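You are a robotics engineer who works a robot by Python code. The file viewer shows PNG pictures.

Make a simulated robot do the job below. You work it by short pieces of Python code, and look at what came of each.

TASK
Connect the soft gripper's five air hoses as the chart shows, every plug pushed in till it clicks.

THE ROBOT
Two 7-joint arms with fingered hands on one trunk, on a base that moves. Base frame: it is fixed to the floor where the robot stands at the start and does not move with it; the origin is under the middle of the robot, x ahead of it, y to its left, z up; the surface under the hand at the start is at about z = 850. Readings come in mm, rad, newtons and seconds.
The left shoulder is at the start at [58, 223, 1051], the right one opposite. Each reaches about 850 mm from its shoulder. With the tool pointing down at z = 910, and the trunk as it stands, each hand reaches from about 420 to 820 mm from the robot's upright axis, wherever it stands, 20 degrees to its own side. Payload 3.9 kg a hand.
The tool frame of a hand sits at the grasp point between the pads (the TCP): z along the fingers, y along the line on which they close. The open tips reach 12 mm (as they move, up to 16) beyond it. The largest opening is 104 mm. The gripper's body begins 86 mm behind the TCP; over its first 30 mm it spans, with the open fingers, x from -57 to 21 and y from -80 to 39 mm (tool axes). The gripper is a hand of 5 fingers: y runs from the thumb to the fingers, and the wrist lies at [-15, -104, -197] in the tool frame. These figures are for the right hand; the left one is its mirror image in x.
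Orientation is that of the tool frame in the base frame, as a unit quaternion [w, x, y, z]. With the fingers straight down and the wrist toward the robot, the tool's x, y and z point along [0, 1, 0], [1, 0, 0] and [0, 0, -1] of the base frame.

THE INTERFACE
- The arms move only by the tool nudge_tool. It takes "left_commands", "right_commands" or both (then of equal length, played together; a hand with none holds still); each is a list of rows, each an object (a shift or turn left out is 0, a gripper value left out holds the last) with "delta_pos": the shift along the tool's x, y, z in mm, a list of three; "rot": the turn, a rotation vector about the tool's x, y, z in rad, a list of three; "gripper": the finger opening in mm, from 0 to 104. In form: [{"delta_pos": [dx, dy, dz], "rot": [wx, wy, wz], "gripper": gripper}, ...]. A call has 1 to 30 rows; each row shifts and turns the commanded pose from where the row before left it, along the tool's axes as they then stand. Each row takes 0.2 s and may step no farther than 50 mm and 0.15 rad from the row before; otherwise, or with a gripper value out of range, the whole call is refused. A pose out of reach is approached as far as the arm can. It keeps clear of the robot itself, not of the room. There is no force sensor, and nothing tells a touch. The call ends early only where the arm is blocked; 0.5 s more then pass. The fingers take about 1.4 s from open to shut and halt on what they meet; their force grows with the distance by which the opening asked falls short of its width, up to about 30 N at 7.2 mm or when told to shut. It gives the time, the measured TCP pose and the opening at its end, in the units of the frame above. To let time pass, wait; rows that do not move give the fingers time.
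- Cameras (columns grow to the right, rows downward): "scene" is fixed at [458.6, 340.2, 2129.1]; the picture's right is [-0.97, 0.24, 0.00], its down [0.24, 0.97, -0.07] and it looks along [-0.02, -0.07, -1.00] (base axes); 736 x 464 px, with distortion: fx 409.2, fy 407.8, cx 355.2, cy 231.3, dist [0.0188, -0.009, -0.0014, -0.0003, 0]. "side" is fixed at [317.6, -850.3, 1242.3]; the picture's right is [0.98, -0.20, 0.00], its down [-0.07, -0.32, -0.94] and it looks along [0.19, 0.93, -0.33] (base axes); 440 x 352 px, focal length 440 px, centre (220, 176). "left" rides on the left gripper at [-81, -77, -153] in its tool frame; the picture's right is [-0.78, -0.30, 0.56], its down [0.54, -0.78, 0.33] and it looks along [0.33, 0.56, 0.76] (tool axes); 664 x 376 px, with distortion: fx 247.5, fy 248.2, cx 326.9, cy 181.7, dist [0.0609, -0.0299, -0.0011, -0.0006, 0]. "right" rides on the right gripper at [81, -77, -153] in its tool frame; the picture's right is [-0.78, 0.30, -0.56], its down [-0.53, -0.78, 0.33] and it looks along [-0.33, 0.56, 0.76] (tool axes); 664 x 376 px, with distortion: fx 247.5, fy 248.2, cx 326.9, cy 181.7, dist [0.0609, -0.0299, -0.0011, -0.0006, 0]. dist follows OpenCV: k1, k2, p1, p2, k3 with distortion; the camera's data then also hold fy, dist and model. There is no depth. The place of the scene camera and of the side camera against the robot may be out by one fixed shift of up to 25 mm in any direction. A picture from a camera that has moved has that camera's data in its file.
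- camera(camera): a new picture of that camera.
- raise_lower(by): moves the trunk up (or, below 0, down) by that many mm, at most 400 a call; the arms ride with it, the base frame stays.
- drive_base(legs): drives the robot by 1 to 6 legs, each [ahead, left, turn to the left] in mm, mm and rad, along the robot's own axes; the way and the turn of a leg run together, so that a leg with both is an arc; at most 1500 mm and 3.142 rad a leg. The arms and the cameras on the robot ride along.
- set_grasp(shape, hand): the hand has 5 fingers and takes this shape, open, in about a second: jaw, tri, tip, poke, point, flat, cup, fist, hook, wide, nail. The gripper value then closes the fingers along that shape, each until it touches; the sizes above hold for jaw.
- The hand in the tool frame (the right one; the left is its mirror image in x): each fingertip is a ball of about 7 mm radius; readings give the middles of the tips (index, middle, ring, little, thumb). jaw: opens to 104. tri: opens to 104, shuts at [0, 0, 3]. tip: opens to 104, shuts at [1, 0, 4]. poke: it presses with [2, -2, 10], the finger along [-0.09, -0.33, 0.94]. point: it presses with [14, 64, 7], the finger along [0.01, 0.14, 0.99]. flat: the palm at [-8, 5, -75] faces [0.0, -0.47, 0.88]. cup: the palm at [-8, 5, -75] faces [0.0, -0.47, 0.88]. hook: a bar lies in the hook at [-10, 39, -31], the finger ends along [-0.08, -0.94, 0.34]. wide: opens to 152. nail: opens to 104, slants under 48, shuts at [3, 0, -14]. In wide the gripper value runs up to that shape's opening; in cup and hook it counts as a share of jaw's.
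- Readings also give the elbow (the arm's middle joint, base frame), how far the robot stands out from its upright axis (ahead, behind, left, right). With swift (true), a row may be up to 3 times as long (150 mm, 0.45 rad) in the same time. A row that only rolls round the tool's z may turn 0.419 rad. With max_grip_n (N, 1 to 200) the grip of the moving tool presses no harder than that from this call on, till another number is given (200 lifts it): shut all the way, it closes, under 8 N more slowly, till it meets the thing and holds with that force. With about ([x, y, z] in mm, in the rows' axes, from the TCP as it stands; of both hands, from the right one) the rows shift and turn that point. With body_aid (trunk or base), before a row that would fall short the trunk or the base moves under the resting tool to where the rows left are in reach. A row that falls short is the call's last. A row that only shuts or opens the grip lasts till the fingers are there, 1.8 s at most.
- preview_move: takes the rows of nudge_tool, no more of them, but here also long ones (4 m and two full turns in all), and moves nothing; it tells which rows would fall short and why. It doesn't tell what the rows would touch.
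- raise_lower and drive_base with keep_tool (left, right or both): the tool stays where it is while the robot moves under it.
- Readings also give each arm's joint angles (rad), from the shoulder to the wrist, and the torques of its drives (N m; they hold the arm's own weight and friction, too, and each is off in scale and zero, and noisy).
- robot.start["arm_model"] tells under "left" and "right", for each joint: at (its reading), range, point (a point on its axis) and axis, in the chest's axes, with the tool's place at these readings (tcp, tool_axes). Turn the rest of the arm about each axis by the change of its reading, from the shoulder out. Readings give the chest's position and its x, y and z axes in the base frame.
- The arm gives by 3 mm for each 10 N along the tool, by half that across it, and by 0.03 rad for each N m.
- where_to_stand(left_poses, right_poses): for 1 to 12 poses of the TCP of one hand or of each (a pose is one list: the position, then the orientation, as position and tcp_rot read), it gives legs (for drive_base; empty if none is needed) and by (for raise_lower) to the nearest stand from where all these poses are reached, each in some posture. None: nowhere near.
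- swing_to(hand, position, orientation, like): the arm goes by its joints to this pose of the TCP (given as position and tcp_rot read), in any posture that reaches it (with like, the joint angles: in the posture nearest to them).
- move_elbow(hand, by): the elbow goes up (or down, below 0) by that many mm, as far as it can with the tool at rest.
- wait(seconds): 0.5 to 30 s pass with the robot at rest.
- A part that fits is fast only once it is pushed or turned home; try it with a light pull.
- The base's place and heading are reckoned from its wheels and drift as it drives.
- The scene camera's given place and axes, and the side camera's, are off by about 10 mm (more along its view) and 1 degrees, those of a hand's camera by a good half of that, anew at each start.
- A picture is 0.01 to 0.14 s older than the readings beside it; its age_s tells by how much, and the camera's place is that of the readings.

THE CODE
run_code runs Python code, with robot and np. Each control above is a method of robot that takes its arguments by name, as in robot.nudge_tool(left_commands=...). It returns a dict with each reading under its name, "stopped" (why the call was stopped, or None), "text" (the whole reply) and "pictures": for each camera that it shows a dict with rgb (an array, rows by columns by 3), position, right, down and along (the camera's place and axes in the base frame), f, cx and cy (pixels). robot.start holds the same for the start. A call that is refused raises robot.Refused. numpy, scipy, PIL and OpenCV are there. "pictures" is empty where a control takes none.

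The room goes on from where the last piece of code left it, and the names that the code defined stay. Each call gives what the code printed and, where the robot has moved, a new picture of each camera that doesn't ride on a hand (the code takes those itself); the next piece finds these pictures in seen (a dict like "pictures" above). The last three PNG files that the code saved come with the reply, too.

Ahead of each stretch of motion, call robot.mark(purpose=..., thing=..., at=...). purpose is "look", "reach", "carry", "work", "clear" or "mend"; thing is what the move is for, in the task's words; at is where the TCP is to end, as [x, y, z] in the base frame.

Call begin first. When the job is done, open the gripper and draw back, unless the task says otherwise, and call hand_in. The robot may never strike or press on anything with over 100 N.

Request:
begin()

```text
The code runs in /workdir/runs/start0.
t: 0.0
left_position: [317.9, 436.1, 1136.2]
left_tcp_rot: [0.001, 0.707, 0.707, -0.001]
left_gripper_width: 103.5
left_shape: jaw
left_fingertips: [[-5.7, 57.3, 2.7], [10.9, 58.4, 4.2], [28.0, 59.6, 0.6], [42.8, 56.8, -18.9], [0.8, -58.4, 2.6]]
left_joint angles: [0.269, 1.641, 0.941, 1.922, 1.772, -1.918, 0.433]
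left_joint torques: [5.09, 11.75, 5.59, -1.65, -0.38, 0.58, 0.16]
left_elbow: [66.6, 547.5, 1091.0]
right_position: [363.6, 64.3, 1189.4]
right_tcp_rot: [0.0, 0.707, 0.707, 0.0]
right_gripper_width: 103.6
right_shape: jaw
right_fingertips: [[6.5, 58.5, 2.9], [-10.3, 58.4, 3.9], [-28.8, 58.6, 0.0], [-43.0, 56.7, -18.4], [0.3, -59.5, 2.4]]
right_joint angles: [2.417, 0.061, -1.134, 1.559, -1.539, 2.009, -1.628]
right_joint torques: [11.55, 3.28, 4.29, -3.65, -0.79, -0.09, -0.02]
right_elbow: [309.8, -226.9, 1260.5]
trunk travel left (down, up): [-175.0, 216.0]
robot x, y, heading: [0.2, -0.3, -0.002]
stands out: [440.0, 424.0, 616.0, 287.0]
chest position: [18.5, 2.4, 1056.4]
chest axes: [[0.9859, -0.0004, -0.1671], [0.0, 1.0, -0.0023], [0.1671, 0.0023, 0.9859]]
at 0 s; pictures: scene, side
```

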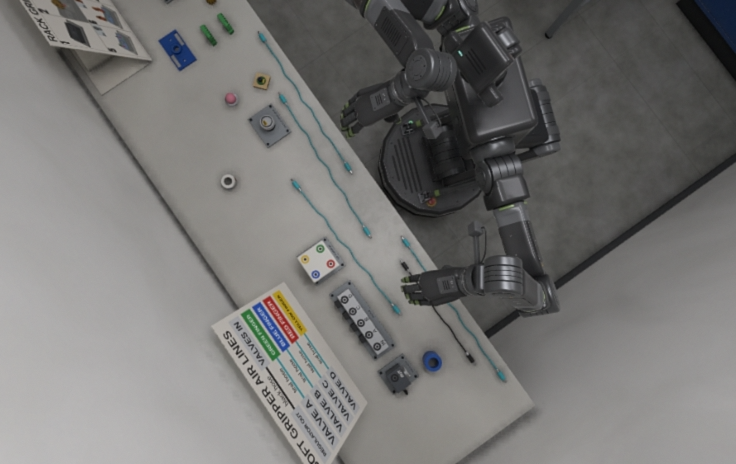

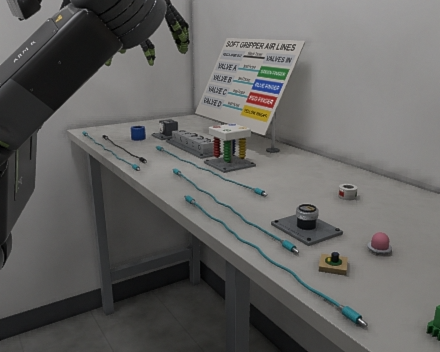

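```python
import cv2, json
from PIL import Image
print(robot.start.keys())
P={}
for c in ['scene','side','left','right']:
    r=robot.camera(camera=c)
    P[c]=r['pictures'][c]
    print(c,{k:v for k,v in P[c].items() if k!='rgb'})
def save(name,img,s=1):
    im=Image.fromarray(np.ascontiguousarray(img))
    if s!=1: im=im.resize((int(im.width*s),int(im.height*s)),Image.LANCZOS)
    im.save(name)
save('l.png',P['left']['rgb'],2); save('r.png',P['right']['rgb'],2)
save('sc.png',P['scene']['rgb'][200:464,190:540],4)
print(robot.start['arm_model'])
```

```text
dict_keys(['stopped', 'text', 't', 'left_position', 'left_tcp_rot', 'left_gripper_width', 'left_shape', 'left_fingertips', 'left_joint angles', 'left_joint torques', 'left_elbow', 'right_position', 'right_tcp_rot', 'right_gripper_width', 'right_shape', 'right_fingertips', 'right_joint angles', 'right_joint torques', 'right_elbow', 'trunk travel left (down, up)', 'robot x, y, heading', 'stands out', 'chest position', 'chest axes', 'pictures', 'arm_model'])
scene {'position': array([ 458.6,  340.2, 2129.1]), 'right': array([-0.9698,  0.2439,  0.    ]), 'down': array([ 0.2432,  0.9674, -0.071 ]), 'along': array([-0.0173, -0.0688, -0.9975]), 'f': 409.2, 'cx': 355.2, 'cy': 231.3, 'fy': 407.8, 'dist': array([ 0.0188, -0.009 , -0.0014, -0.0003,  0.    ]), 'model': 'radial', 'age_s': 0.037}
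side {'position': array([ 317.6, -850.3, 1242.3]), 'right': array([ 0.9793, -0.2023,  0.    ]), 'down': array([-0.0664, -0.3216, -0.9445]), 'along': array([ 0.1911,  0.925 , -0.3284]), 'f': 439.6, 'cx': 220.0, 'cy': 176.0, 'age_s': 0.069}
left {'position': array([ 239.7,  353.9, 1289. ]), 'right': array([-0.2971, -0.7768, -0.5553]), 'down': array([-0.7772,  0.5345, -0.332 ]), 'along': array([ 0.5547,  0.3329, -0.7625]), 'f': 247.5, 'cx': 326.9, 'cy': 181.7, 'fy': 248.2, 'dist': array([ 0.0609, -0.0299, -0.0011, -0.0006,  0.    ]), 'model': 'radial', 'age_s': 0.02}
right {'position': array([ 287.1,  146.1, 1343.2]), 'right': array([ 0.2971, -0.7754,  0.5573]), 'down': array([-0.7763, -0.5359, -0.3319]), 'along': array([ 0.556, -0.334, -0.761]), 'f': 247.5, 'cx': 326.9, 'cy': 181.7, 'fy': 248.2, 'dist': array([ 0.0609, -0.0299, -0.0011, -0.0006,  0.    ]), 'model': 'radial', 'age_s': 0.026}
{'left': {'at': [0.26826, 1.64113, 0.94143, 1.92143, 1.77203, -1.91847, 0.43302], 'range': [[-1.15192, 2.96706], [-0.40143, 2.56563], [-2.56563, 2.56563], [0.03491, 2.51327], [-2.86234, 2.86234], [-2.00713, 2.00713], [-3.00197, 3.00197]], 'point': [[39.3, 151.1, 0.9], [39.3, 220.6, 1.1], [37.4, 318.6, 7.9], [40.1, 546.1, 42.7], [74.9, 526.0, 132.9], [144.5, 444.2, 308.3], [184.5, 444.3, 270.5]], 'axis': [[0.0004, -1.0, -0.0023], [0.9641, -0.0002, 0.2656], [0.0191, -0.9974, -0.0701], [0.9353, 0.0426, -0.3514], [-0.3385, 0.3979, -0.8527], [-0.2883, -0.9065, -0.3085], [-0.7268, -0.0026, 0.6868]], 'slides': [False, False, False, False, False, False, False], 'tcp': [280.4, 429.8, 131.2], 'tool_axes': [[0.0001, 1.0, 0.0039], [0.9859, -0.0007, 0.1671], [0.1671, 0.0038, -0.9859]]}, 'right': {'at': [2.41746, 0.06039, -1.13394, 1.55806, -1.53921, 2.0087, -1.62857], 'range': [[-1.15192, 2.96706],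 [-0.40143, 2.56563], [-2.56563, 2.56563], [0.03491, 2.51327], [-2.86234, 2.86234], [-2.00713, 2.00713], [-3.00197, 3.00197]], 'point': [[39.4, -156.0, 0.2], [39.4, -225.5, 0.0], [104.4, -231.6, 73.5], [250.3, -227.7, 251.5], [237.2, -141.8, 298.6], [181.1, 43.8, 367.0], [221.1, 44.0, 329.2]], 'axis': [[0.0004, -1.0, -0.0023], [0.7494, 0.0018, -0.6621], [0.6609, -0.0619, 0.7479], [-0.6958, -0.424, 0.5798], [-0.2728, 0.9027, 0.3328], [-0.6862, 0.06, -0.725], [0.7264, 0.0032, -0.6873]], 'slides': [False, False, False, False, False, False, False], 'tcp': [317.0, 59.6, 190.0], 'tool_axes': [[-0.0008, 1.0, 0.0037], [0.986, 0.0002, 0.1665], [0.1665, 0.0038, -0.986]]}}
at 0 s; pictures: l.png, r.png, sc.png
```

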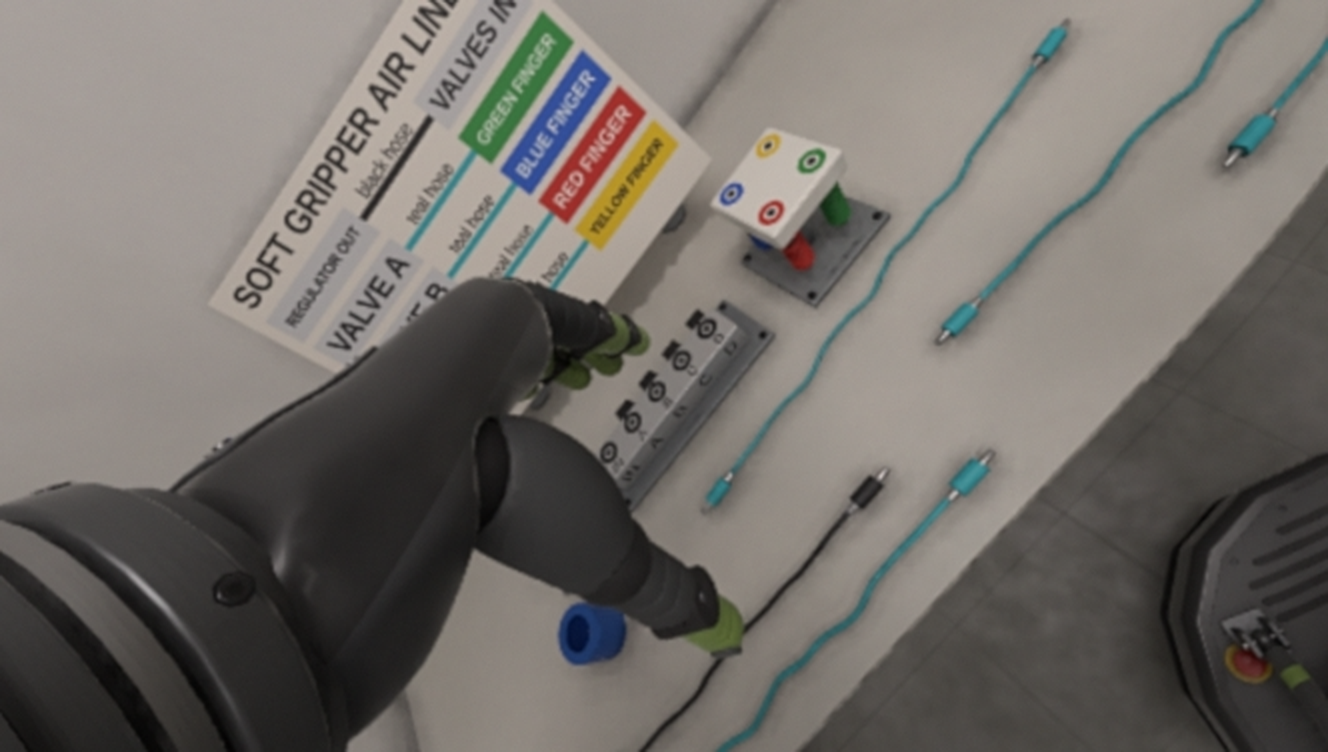

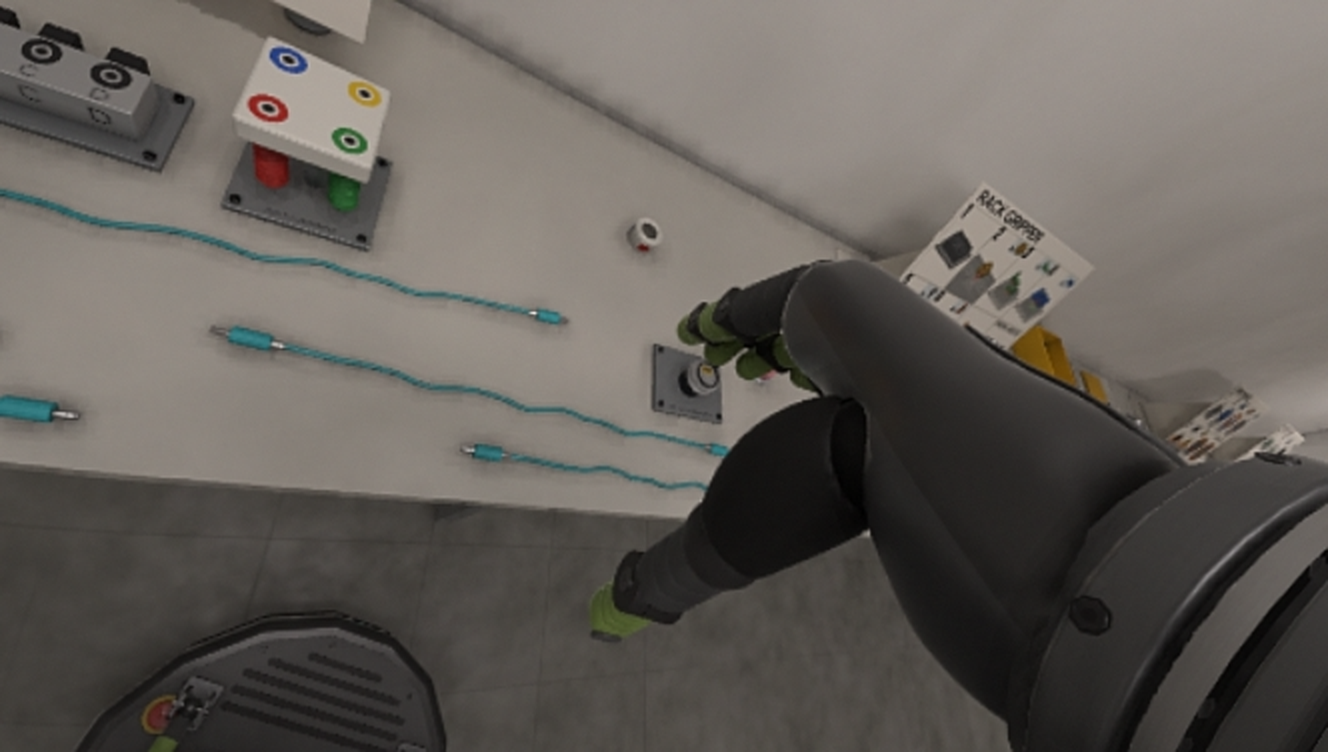

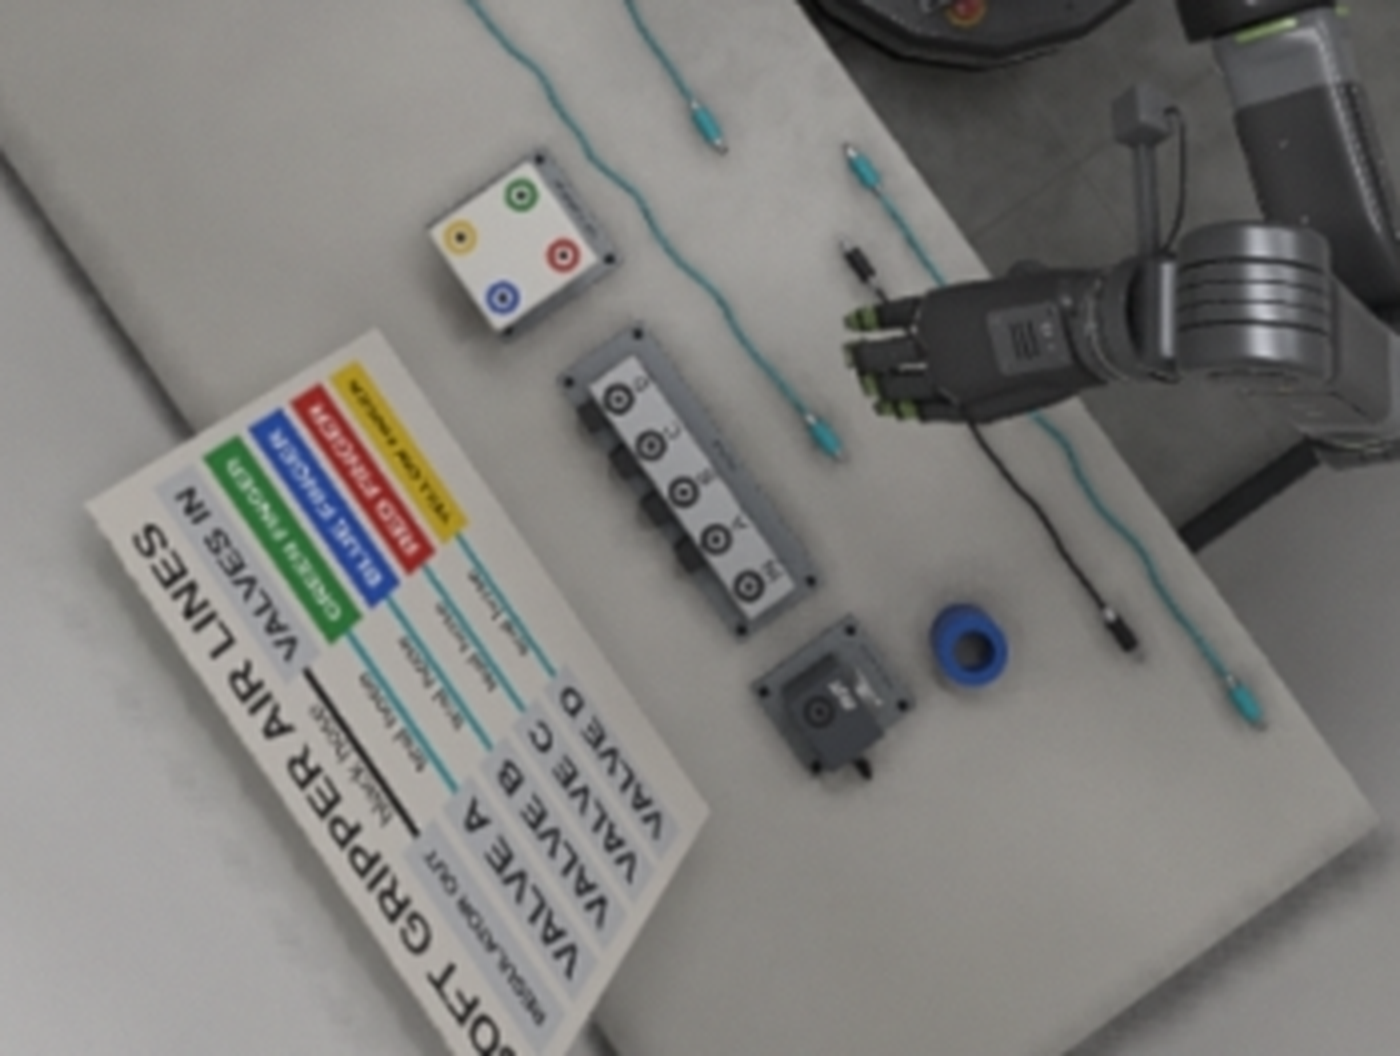

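```python
from scipy.spatial.transform import Rotation as Rot
from scipy.optimize import least_squares
from PIL import ImageDraw
import pickle
def grab(c,n=6):
    acc=None
    for i in range(n):
        p=robot.camera(camera=c)['pictures'][c]
        acc=p['rgb'].astype(float) if acc is None else acc+p['rgb']
    p=dict(p); p['rgb']=np.clip(acc/n+.5,0,255).astype(np.uint8); p['name']=c
    return p
P0={c:grab(c,8) for c in ['scene','side','left','right']}
def crop(p,x0,y0,x1,y1,s,name,step=10,gain=1.0,pts=None):
    img=p['rgb'] if isinstance(p,dict) else p
    x0=max(0,int(x0));y0=max(0,int(y0));x1=min(img.shape[1],int(x1));y1=min(img.shape[0],int(y1))
    a=np.clip(img[y0:y1,x0:x1].astype(float)*gain,0,255).astype(np.uint8)
    im=Image.fromarray(a).resize((int((x1-x0)*s),int((y1-y0)*s)),Image.BICUBIC)
    d=ImageDraw.Draw(im)
    for x in range((x0//step+1)*step,x1,step):
        X=(x-x0+.5)*s; d.line([X,0,X,8],fill=(255,0,0)); d.text((X-8,9),str(x),fill=(255,0,0))
    for y in range((y0//step+1)*step,y1,step):
        Y=(y-y0+.5)*s; d.line([0,Y,8,Y],fill=(255,0,0)); d.text((10,Y-5),str(y),fill=(255,0,0))
    if pts is not None:
        for q in pts:
            X=(q[0]-x0+.5)*s;Y=(q[1]-y0+.5)*s
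            d.line([X-5,Y,X+5,Y],fill=(255,0,255));d.line([X,Y-5,X,Y+5],fill=(255,0,255))
    if name: im.save(name)
    return im
crop(P0['side'],70,100,290,220,6,'a.png',gain=1.4)
crop(P0['side'],240,170,440,340,6,'b.png',gain=1.4)
crop(P0['left'],270,40,520,290,5,'c.png',gain=1.4)
```

```text
at 0 s; pictures: a.png, b.png, c.png
```

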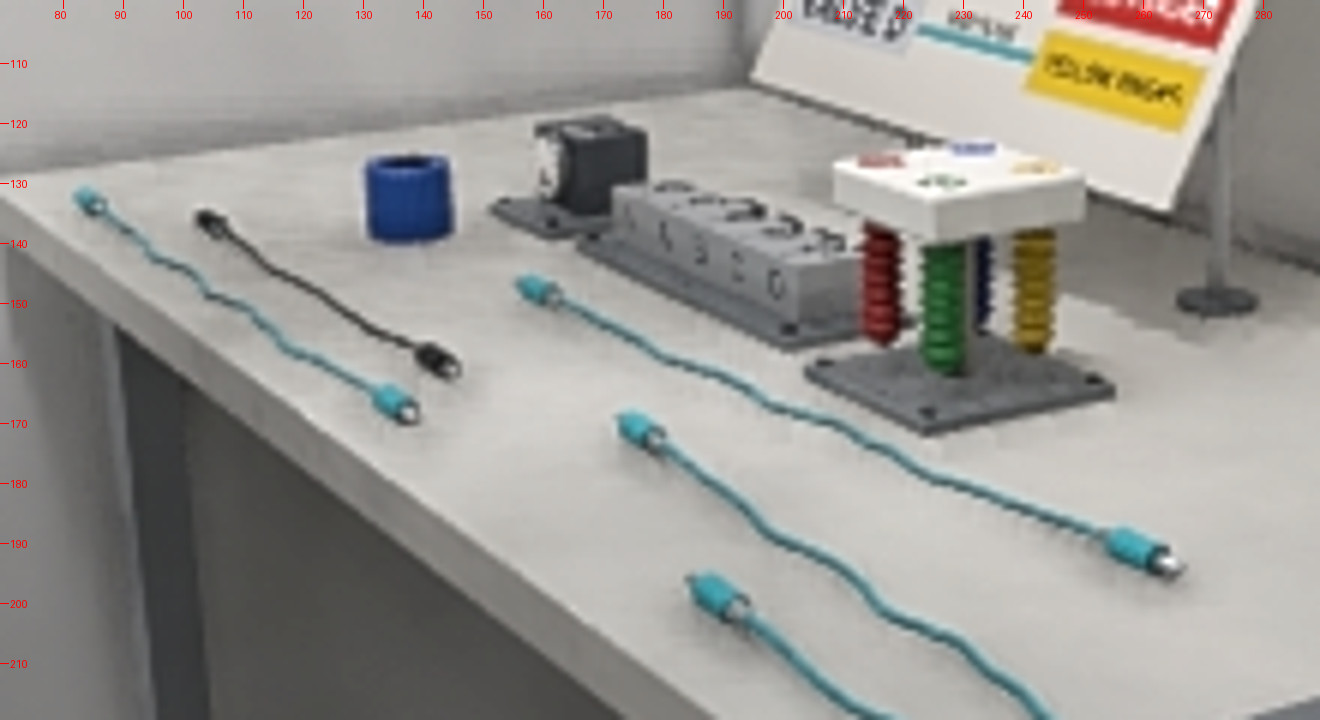

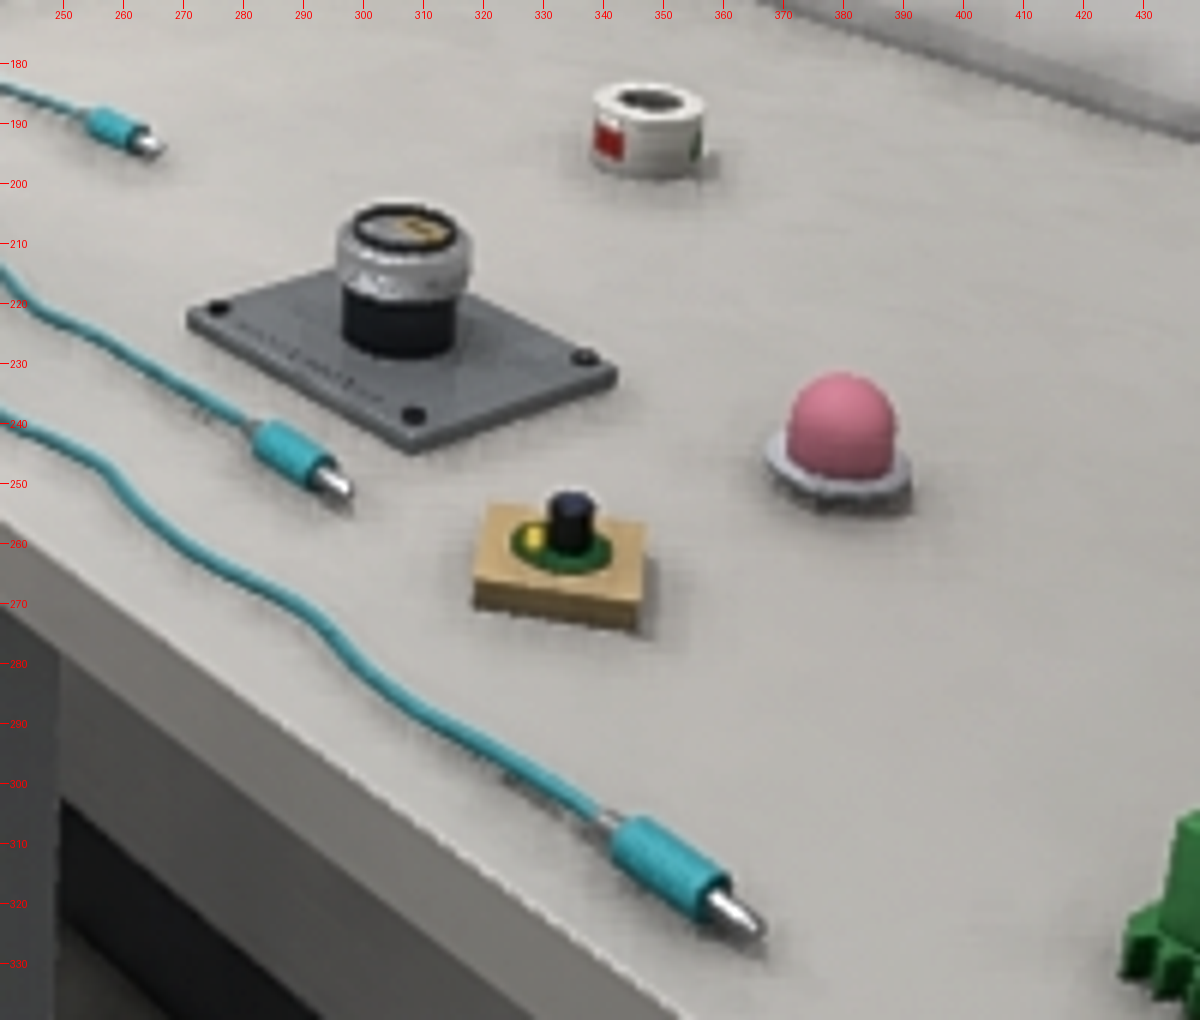

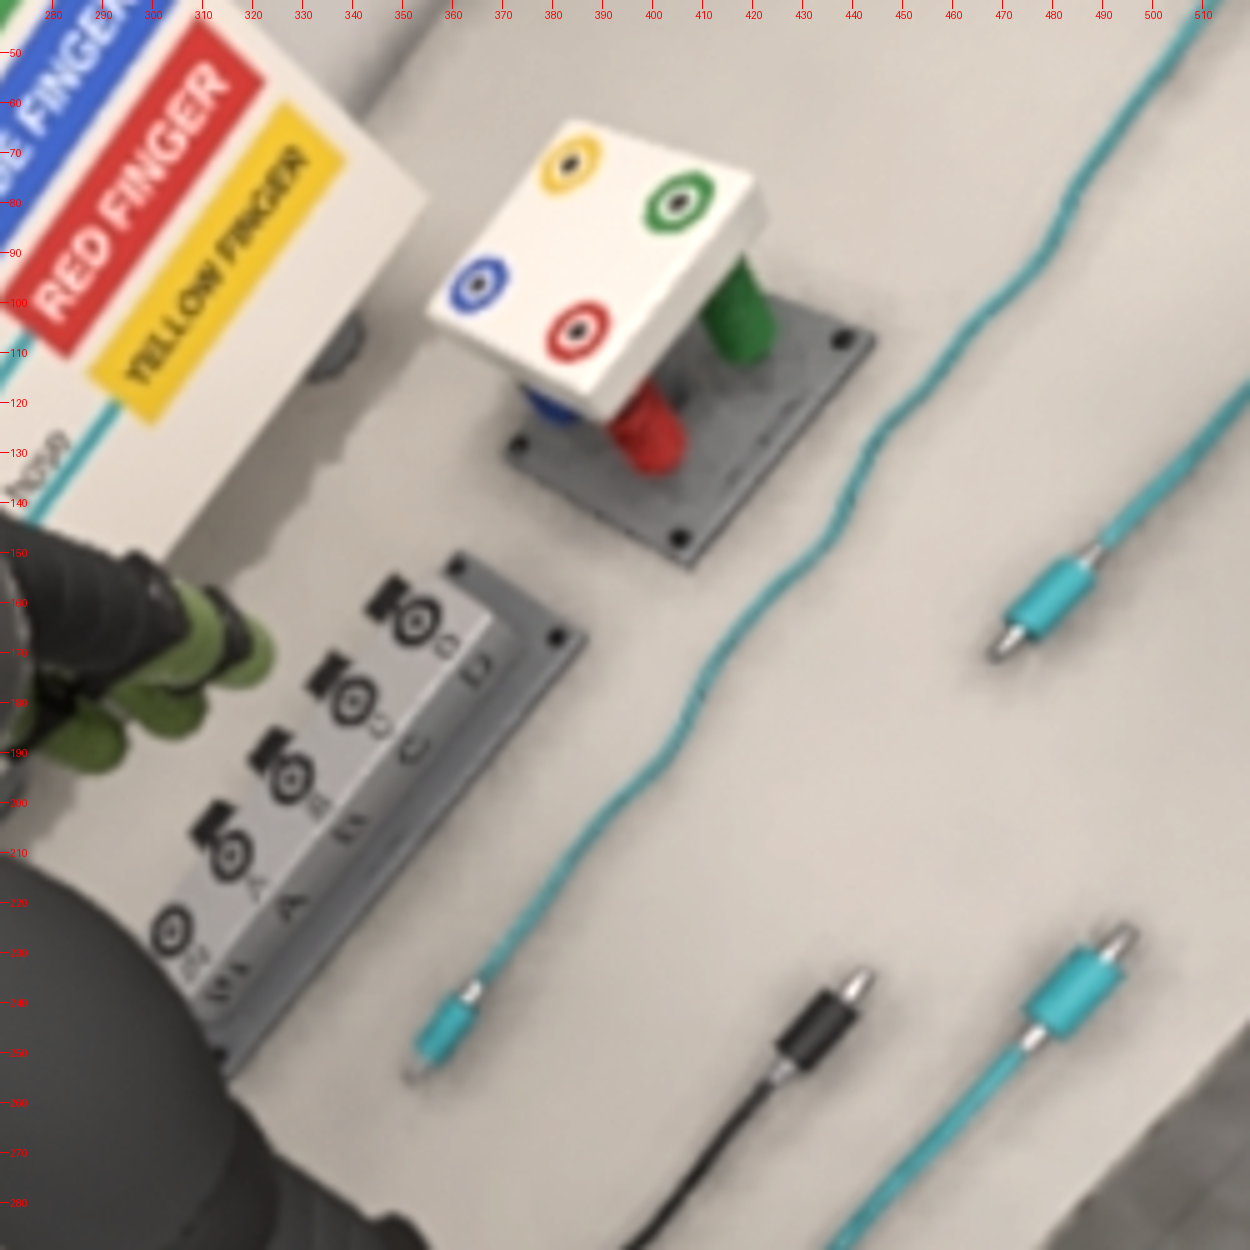

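```python
crop(P0['right'],0,0,220,220,6,'a.png',gain=1.5)
crop(P0['scene'],280,220,460,410,7,'b.png',gain=1.4)
crop(P0['scene'],220,20,400,250,6,'c.png',gain=1.4)
```

```text
at 0 s; pictures: a.png, b.png, c.png
```

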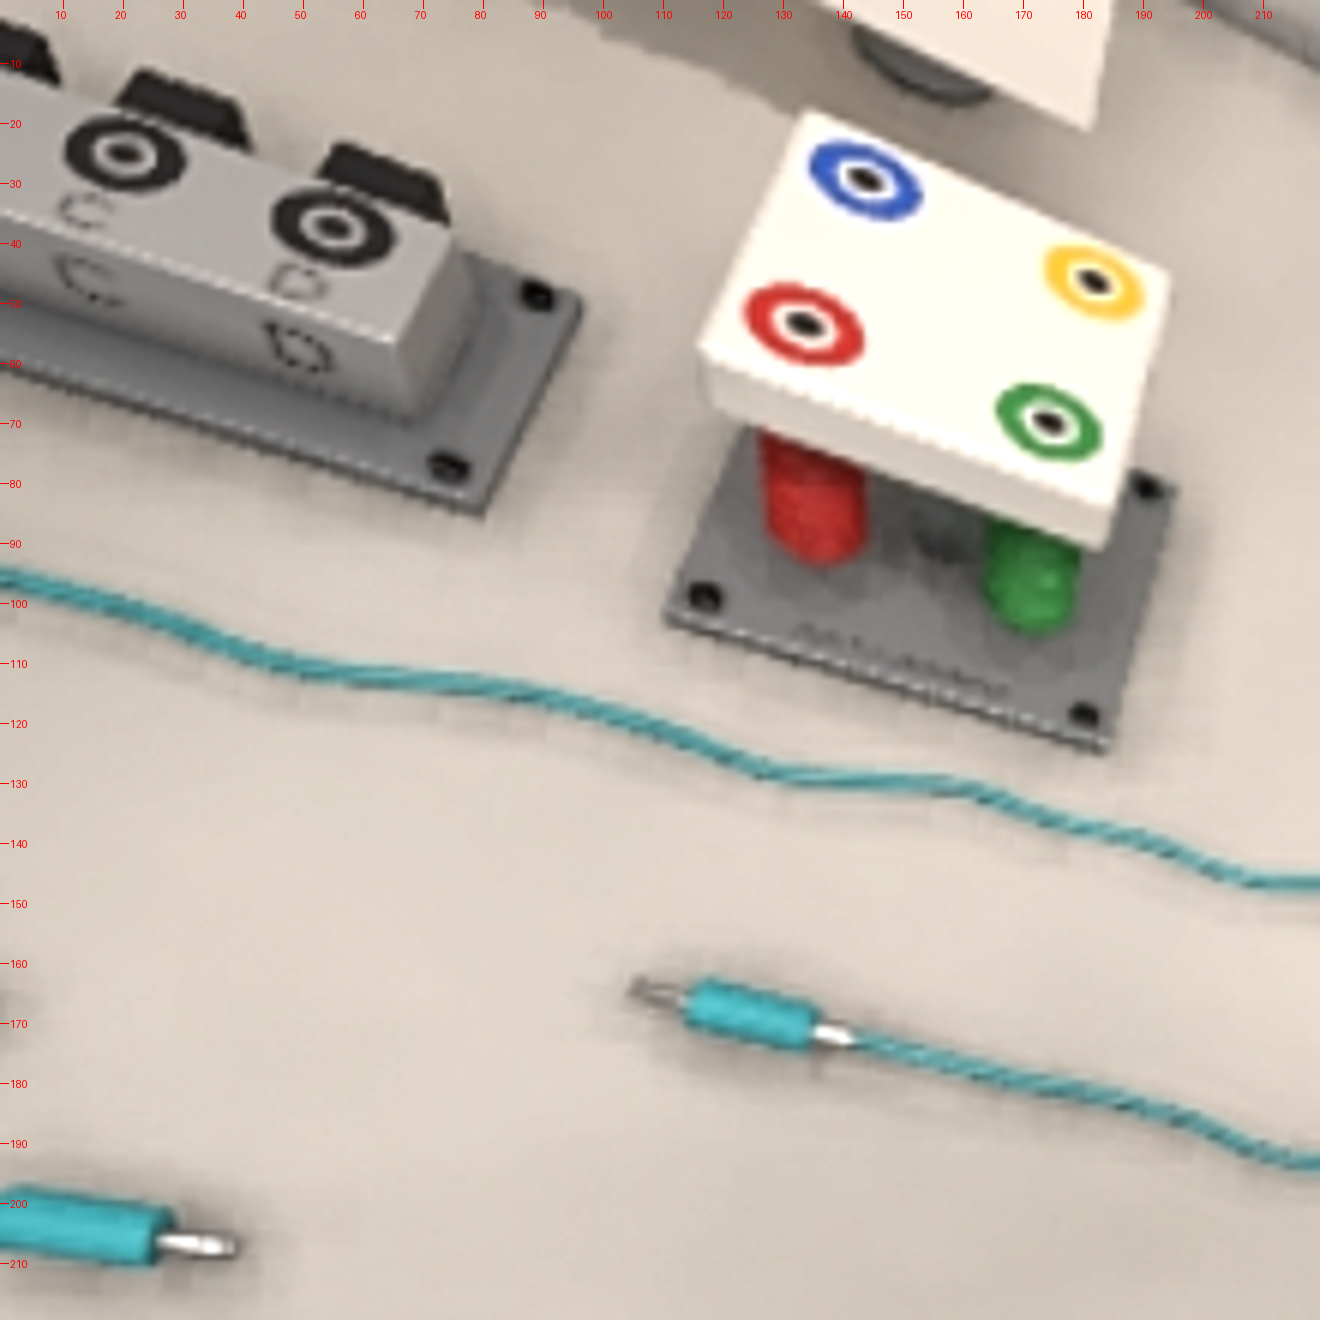

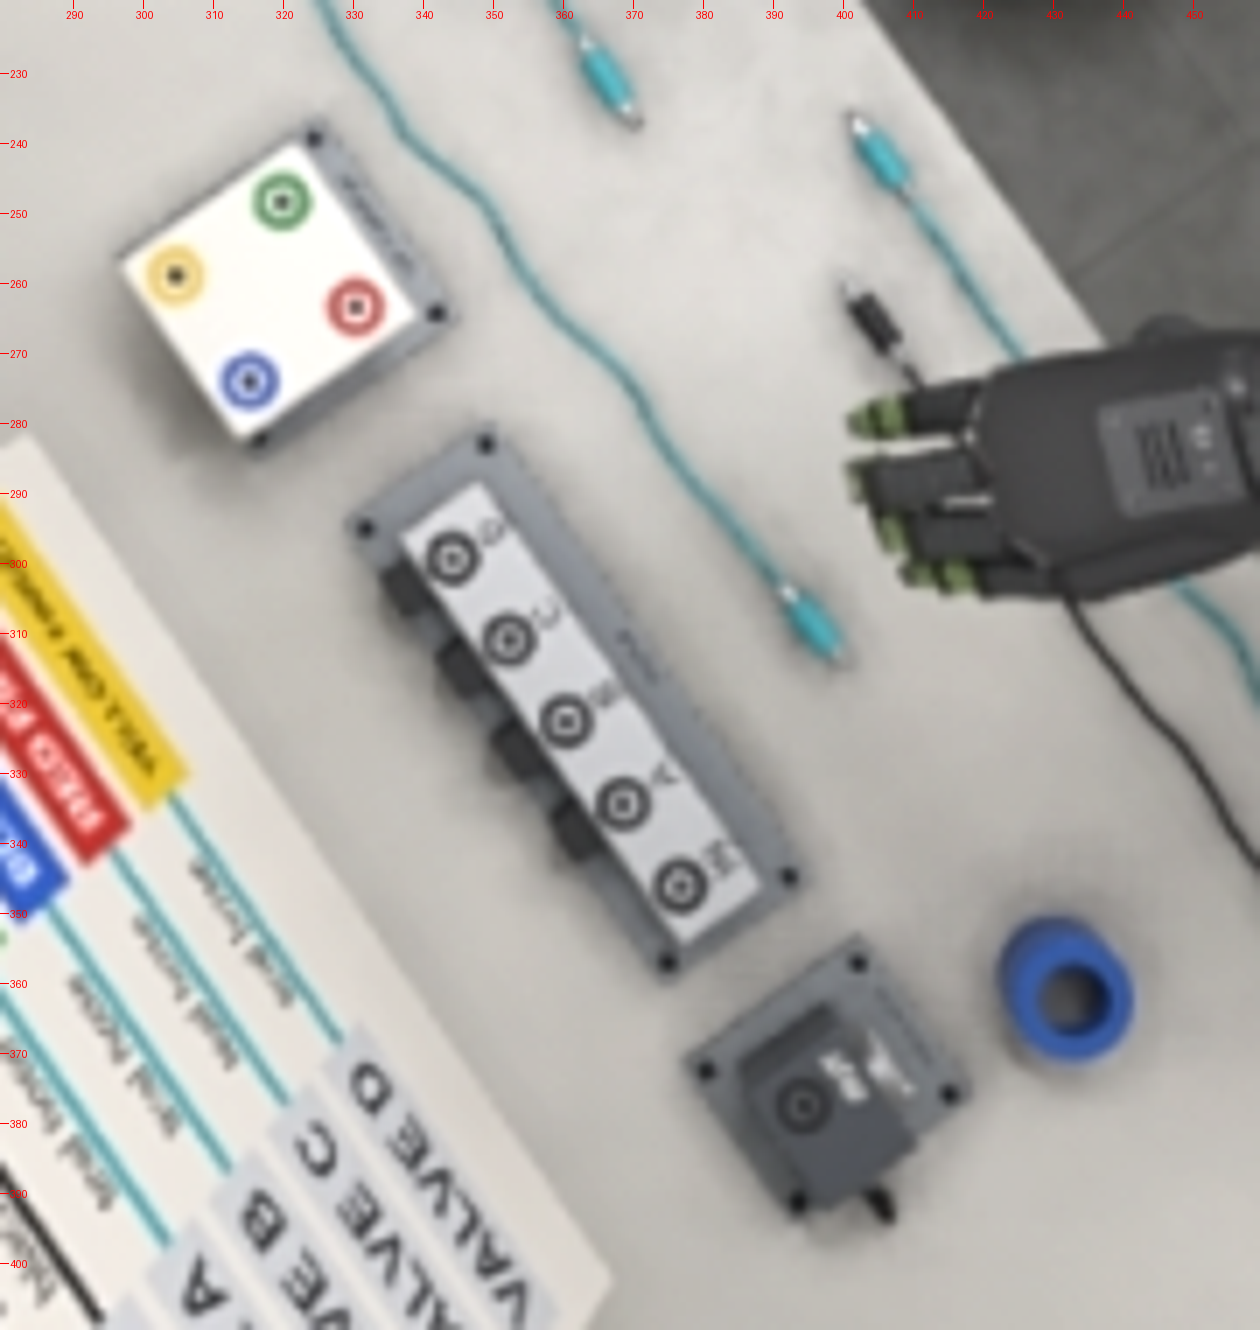

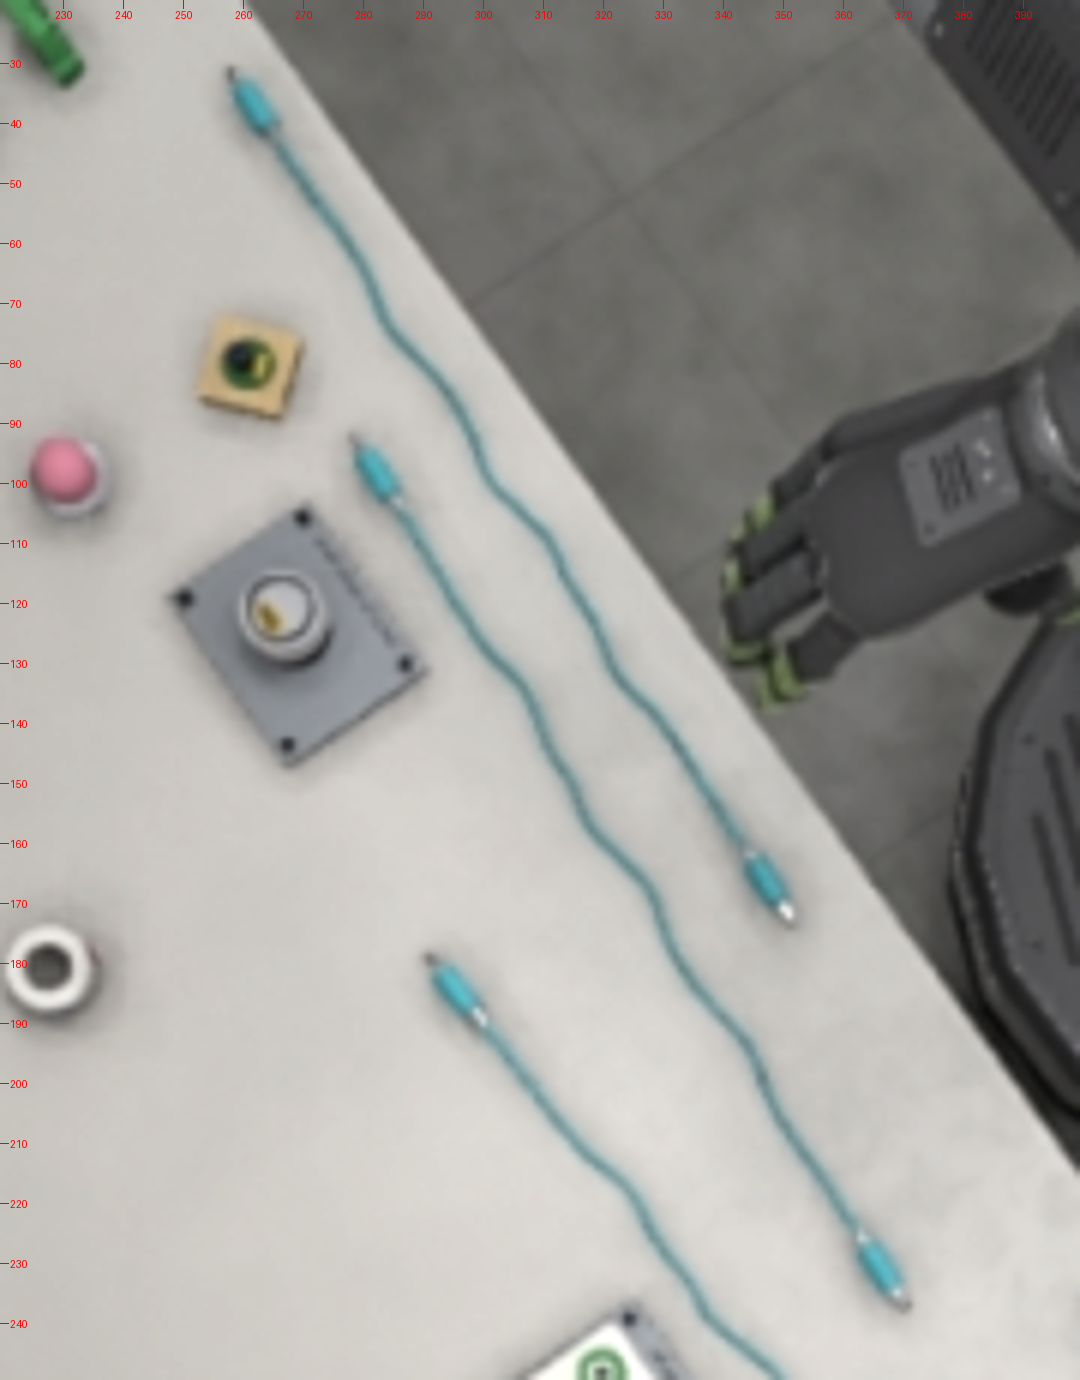

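```python
def cam_R(p): 
    R=np.array([p['right'],p['down'],p['along']],float).T
    u,s,vt=np.linalg.svd(R); return u@vt
def K_of(p): return np.array([[p['f'],0,p['cx']],[0,p.get('fy',p['f']),p['cy']],[0,0,1.]])
def D_of(p): return np.array(p.get('dist',np.zeros(5)),float)
CAL={c:np.zeros(6) for c in ['scene','side','left','right']}
def cam_pose(p,cal=None):
    cal=CAL[p['name']] if cal is None else cal
    R=cam_R(p); return R@Rot.from_rotvec(cal[3:]).as_matrix(), np.array(p['position'],float)+R@cal[:3]
def proj(p,X,cal=None):
    R,t=cam_pose(p,cal); X=np.atleast_2d(np.array(X,float)); Y=(X-t)@R
    x=Y[:,0]/Y[:,2];y=Y[:,1]/Y[:,2];k1,k2,p1,p2,k3=D_of(p);r2=x*x+y*y
    g=1+k1*r2+k2*r2**2+k3*r2**3
    xd=x*g+2*p1*x*y+p2*(r2+2*x*x); yd=y*g+p1*(r2+2*y*y)+2*p2*x*y
    return np.c_[p['f']*xd+p['cx'],p.get('fy',p['f'])*yd+p['cy']].squeeze()
def ray(p,uv,cal=None):
    R,t=cam_pose(p,cal)
    n=cv2.undistortPointsIter(np.array(uv,float).reshape(1,1,2),K_of(p),D_of(p),None,None,(3,50,1e-9)).ravel()
    d=R@np.array([n[0],n[1],1]); return t,d/np.linalg.norm(d)
def onz(p,uv,z):
    t,d=ray(p,uv); return t+d*(z-t[2])/d[2]
def tri(obs):
    A=np.zeros((3,3));b=np.zeros(3)
    for p,uv in obs:
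        t,d=ray(p,uv); M=np.eye(3)-np.outer(d,d); A+=M;b+=M@t
    return np.linalg.solve(A,b)
def cv(x0,y0,s,d): return {k:np.array([v[0]/s+x0-.5,v[1]/s+y0-.5]) for k,v in d.items()}
O={}
O['scene']={**cv(280,220,7,dict(G=(282,202),Y=(176,275),R=(356,306),Bl=(250,381),D=(451,558),C=(508,639),B=(566,721),A=(623,804),IN=(681,886),OUT=(803,1105),
 g1=(314,138),g2=(436,313),g3=(260,440),v1=(486,443),v2=(365,528),v3=(789,876),v4=(668,962),r1=(858,962),r2=(706,1071),r3=(950,1094),r4=(797,1202),
 h1L=(813,627),h2L=(606,75),h4R=(881,158),kR=(873,320))),
 **cv(220,20,6,dict(h1R=(455,986),h2R=(377,472),h3R=(254,103),h3L=(766,880),m1=(303,517),m2=(184,598),m3=(405,664),m4=(287,745)))}
O['left']={**cv(270,40,5,dict(G=(679,202),Y=(570,164),R=(577,331),Bl=(478,285),D=(416,621),C=(353,699),B=(290,777),A=(230,854),IN=(171,930),
 g1=(842,339),g2=(680,539),g3=(518,445),v1=(557,637),v2=(457,567),h1L=(446,1031),h2L=(1050,599),h4R=(1074,991),kR=(817,1030))),
 **cv(0,0,2,dict(h1R=(1050,44),h3L=(1250,135)))}
O['right']={**cv(0,0,6,dict(G=(1049,422),Y=(1094,282),R=(804,324),Bl=(865,180),D=(333,228),C=(125,153),g1=(1084,714),g2=(705,597),g4=(1146,487),v1=(448,467),v2=(537,295),h2L=(752,1014))),
 **cv(0,0,2,dict(h1R=(547,317),h3L=(488,452),m3=(661,404),m4=(659,351),m1=(717,415)))}
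O['side']={**cv(70,100,6,dict(G=(941,181),Y=(1037,167),R=(881,161),Bl=(973,149),g1=(928,412),g2=(824,364),g4=(1094,380),v1=(790,329),v3=(594,238),h1L=(536,290),h2L=(639,427),h3L=(714,594),h4R=(393,402),kR=(434,359),h1R=(1133,548),h4L=(88,201),kL=(209,221))),
 **cv(240,170,6,dict(h2R=(292,457),h3R=(670,870),m1=(413,415),m2=(585,357),m3=(218,308)))}
O['scene'].update(cv(190,200,4,dict(h4L=(1245,701),kL=(1121,632))))
names=sorted({k for c in O for k in O[c] if sum(k in O[c2] for c2 in O)>=2})
X0={k:tri([(P0[c],O[c][k]) for c in O if k in O[c]]) for k in names}
cams=list(O)
def res(v):
    r=[]
    for i,c in enumerate(cams):
        cal=v[6*i:6*i+6]
        ks=[k for k in names if k in O[c]]
        X=np.array([v[24+3*names.index(k):27+3*names.index(k)] for k in ks])
        r+=list(((proj(P0[c],X,cal)-np.array([O[c][k] for k in ks]))/0.35).ravel())
        st,sr=(18,0.012) if c in('scene','side') else (4,0.007)
        r+=list(cal[:3]/st)+list(cal[3:]/sr)
    zs=np.array([v[24+3*names.index(k)+2] for k in names if k[0] in 'hk'])
    r+=list((zs-zs.mean())/0.7)
    return np.array(r)
v0=np.r_[np.zeros(24),np.concatenate([X0[k] for k in names])]
s=least_squares(res,v0,loss='soft_l1',x_scale=np.r_[[1,1,1,.002,.002,.002]*4,np.ones(3*len(names))])
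np.set_printoptions(precision=3,suppress=True,linewidth=160)
for i,c in enumerate(cams): CAL[c]=s.x[6*i:6*i+6]; print(c,CAL[c])
W={k:s.x[24+3*i:27+3*i] for i,k in enumerate(names)}
for k in names: print(k,W[k].round(1),{c:(proj(P0[c],W[k])-O[c][k]).round(1).tolist() for c in O if k in O[c]})
```

```text
scene [-24.723   9.471  11.508  -0.013   0.004  -0.   ]
left [-1.106 -4.377 -0.371  0.002 -0.005  0.007]
right [-2.863  2.951 -2.021 -0.003 -0.009 -0.003]
side [ 9.854 25.143 -3.002  0.008 -0.009  0.   ]
A [499.1 582.2 882.5] {'scene': [-0.1, -0.1], 'left': [-0.1, 0.1]}
B [513.8 542.4 883.5] {'scene': [-0.0, -0.0], 'left': [-0.0, 0.0]}
Bl [603.  367.8 951.5] {'scene': [-0.1, 0.0], 'left': [0.0, -0.0], 'right': [-0.1, 0.0], 'side': [0.1, -0.1]}
C [529.4 503.  881.6] {'scene': [-0.0, -0.0], 'left': [0.1, 0.1], 'right': [0.0, -0.1]}
D [544.6 463.9 880.7] {'scene': [0.0, 0.0], 'left': [0.1, 0.1], 'right': [0.0, -0.1]}
G [572.7 299.9 951.8] {'scene': [0.0, -0.2], 'left': [-0.1, 0.0], 'right': [-0.0, 0.0], 'side': [0.1, -0.0]}
IN [483.7 621.6 882.2] {'scene': [-0.1, -0.1], 'left': [-0.1, 0.1]}
R [554.  348.9 951.9] {'scene': [0.0, 0.1], 'left': [0.1, 0.1], 'right': [0.0, -0.0], 'side': [0.1, -0.1]}
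Y [622.  318.6 951.6] {'scene': [-0.1, -0.0], 'left': [-0.1, -0.1], 'right': [-0.1, 0.0], 'side': [-0.2, 0.2]}
g1 [560.5 272.4 850. ] {'scene': [-0.1, -0.0], 'left': [-0.1, 0.1], 'right': [0.0, 0.1], 'side': [-0.1, -0.1]}
g2 [526.7 361.  848.8] {'scene': [-0.0, 0.1], 'left': [-0.0, -0.1], 'right': [-0.0, 0.0], 'side': [-0.1, 0.1]}
g3 [615.1 395.5 849.6] {'scene': [-0.1, -0.2], 'left': [-0.1, 0.1]}
g4 [649.6 307.  849.6] {'right': [-0.1, 0.1], 'side': [0.1, -0.1]}
h1L [398.6 534.3 848.4] {'scene': [0.2, -0.3], 'left': [-0.1, 0.0], 'side': [0.2, -0.1]}
h1R [605.6  83.6 848.8] {'scene': [0.4, 0.4], 'left': [0.1, 0.2], 'right': [0.3, -0.1], 'side': [0.3, 0.0]}
h2L [427.5 278.  848.9] {'scene': [0.2, 0.4], 'left': [-0.1, -0.1], 'right': [0.1, 0.1], 'side': [-0.1, 0.2]}
h2R [ 581.3 -193.4  848.2] {'scene': [0.0, -0.1], 'side': [0.0, -0.1]}
h3L [435.9  67.6 848.8] {'scene': [0.1, 0.2], 'left': [0.2, 0.0], 'right': [-0.1, -0.1], 'side': [0.4, 0.1]}
h3R [ 597.4 -401.3  848.7] {'scene': [0.0, 0.1], 'side': [0.0, 0.0]}
h4L [139.4 804.7 848.5] {'scene': [-0.0, -0.0], 'side': [-0.0, -0.1]}
h4R [318.2 342.4 848.5] {'scene': [0.2, 0.0], 'left': [-0.0, -0.2], 'side': [-0.2, 0.0]}
kL [216.6 732.  848.6] {'scene': [0.2, -0.0], 'side': [0.2, 0.0]}
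kR [339.6 412.  848.4] {'scene': [0.3, 0.3], 'left': [0.1, -0.2], 'side': [-0.1, -0.1]}
m1 [ 625.8 -177.5  849.5] {'scene': [-0.3, 0.4], 'right': [0.2, 0.3], 'side': [-0.1, -0.0]}
m2 [ 695.  -151.1  850.1] {'scene': [-0.0, -0.0], 'side': [-0.0, 0.0]}
m3 [591.3 -90.9 849.8] {'scene': [-0.1, -0.4], 'right': [-0.2, -0.2], 'side': [-0.1, 0.0]}
m4 [661.7 -64.3 844.9] {'scene': [-0.0, -0.1], 'right': [-0.1, -0.0]}
v1 [519.2 421.6 850. ] {'scene': [-0.1, -0.0], 'left': [0.1, 0.0], 'right': [0.0, -0.1], 'side': [-0.1, 0.1]}
v2 [579.7 444.9 849.7] {'scene': [-0.0, 0.0], 'left': [-0.2, -0.2], 'right': [-0.1, 0.2]}
v3 [437.3 636.5 850.2] {'scene': [-0.2, 0.0], 'side': [-0.2, -0.0]}
at 0 s; pictures: none, as the robot has not moved
```

```python
ST=dict(robot.start)
robot.mark(purpose='reach',thing='air hose plugs',at=[318,436,1136])
r=robot.set_grasp(shape='tip',hand='left')
r=robot.set_grasp(shape='tip',hand='right'); ST=r
print(r['text'])
P1={c:grab(c,6) for c in ['scene','side','left','right']}
save('l.png',np.clip(P1['left']['rgb']*1.6,0,255).astype(np.uint8),2); save('r.png',np.clip(P1['right']['rgb']*1.6,0,255).astype(np.uint8),2)
crop(P1['side'],60,0,240,90,7,'a.png',gain=2)
```

```text
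t: 1.8
left_position: [318.1, 436.3, 1135.9]
left_tcp_rot: [0.0, 0.707, 0.707, -0.001]
left_gripper_width: 104.0
left_shape: tip
left_fingertips: [[-0.6, 58.5, 2.1], [9.2, -4.3, -46.5], [25.2, -6.9, -55.1], [36.9, -7.8, -60.9], [-0.2, -59.8, 2.1]]
left_joint angles: [0.267, 1.641, 0.941, 1.92, 1.772, -1.918, 0.433]
left_joint torques: [5.44, 11.78, 5.71, -1.39, -0.4, 0.63, 0.1]
left_elbow: [66.6, 547.5, 1091.0]
right_position: [363.9, 64.6, 1189.6]
right_tcp_rot: [0.0, 0.707, 0.707, 0.0]
right_gripper_width: 103.0
right_shape: tip
right_fingertips: [[1.6, 58.1, 3.1], [-9.3, -4.6, -42.3], [-24.4, -7.7, -49.6], [-36.7, -7.6, -56.3], [0.3, -59.5, 2.4]]
right_joint angles: [2.417, 0.059, -1.134, 1.555, -1.539, 2.009, -1.63]
right_joint torques: [12.04, 3.53, 4.14, -3.86, -0.83, -0.07, 0.0]
right_elbow: [306.3, -224.2, 1263.4]
trunk travel left (down, up): [-175.0, 216.0]
robot x, y, heading: [0.2, -0.3, -0.002]
stands out: [431.0, 424.0, 616.0, 287.0]
chest position: [18.4, 2.4, 1056.4]
chest axes: [[0.986, -0.0004, -0.167], [0.0, 1.0, -0.0023], [0.167, 0.0023, 0.986]]
at 2 s; pictures: scene, side, l.png, r.png, a.png
```

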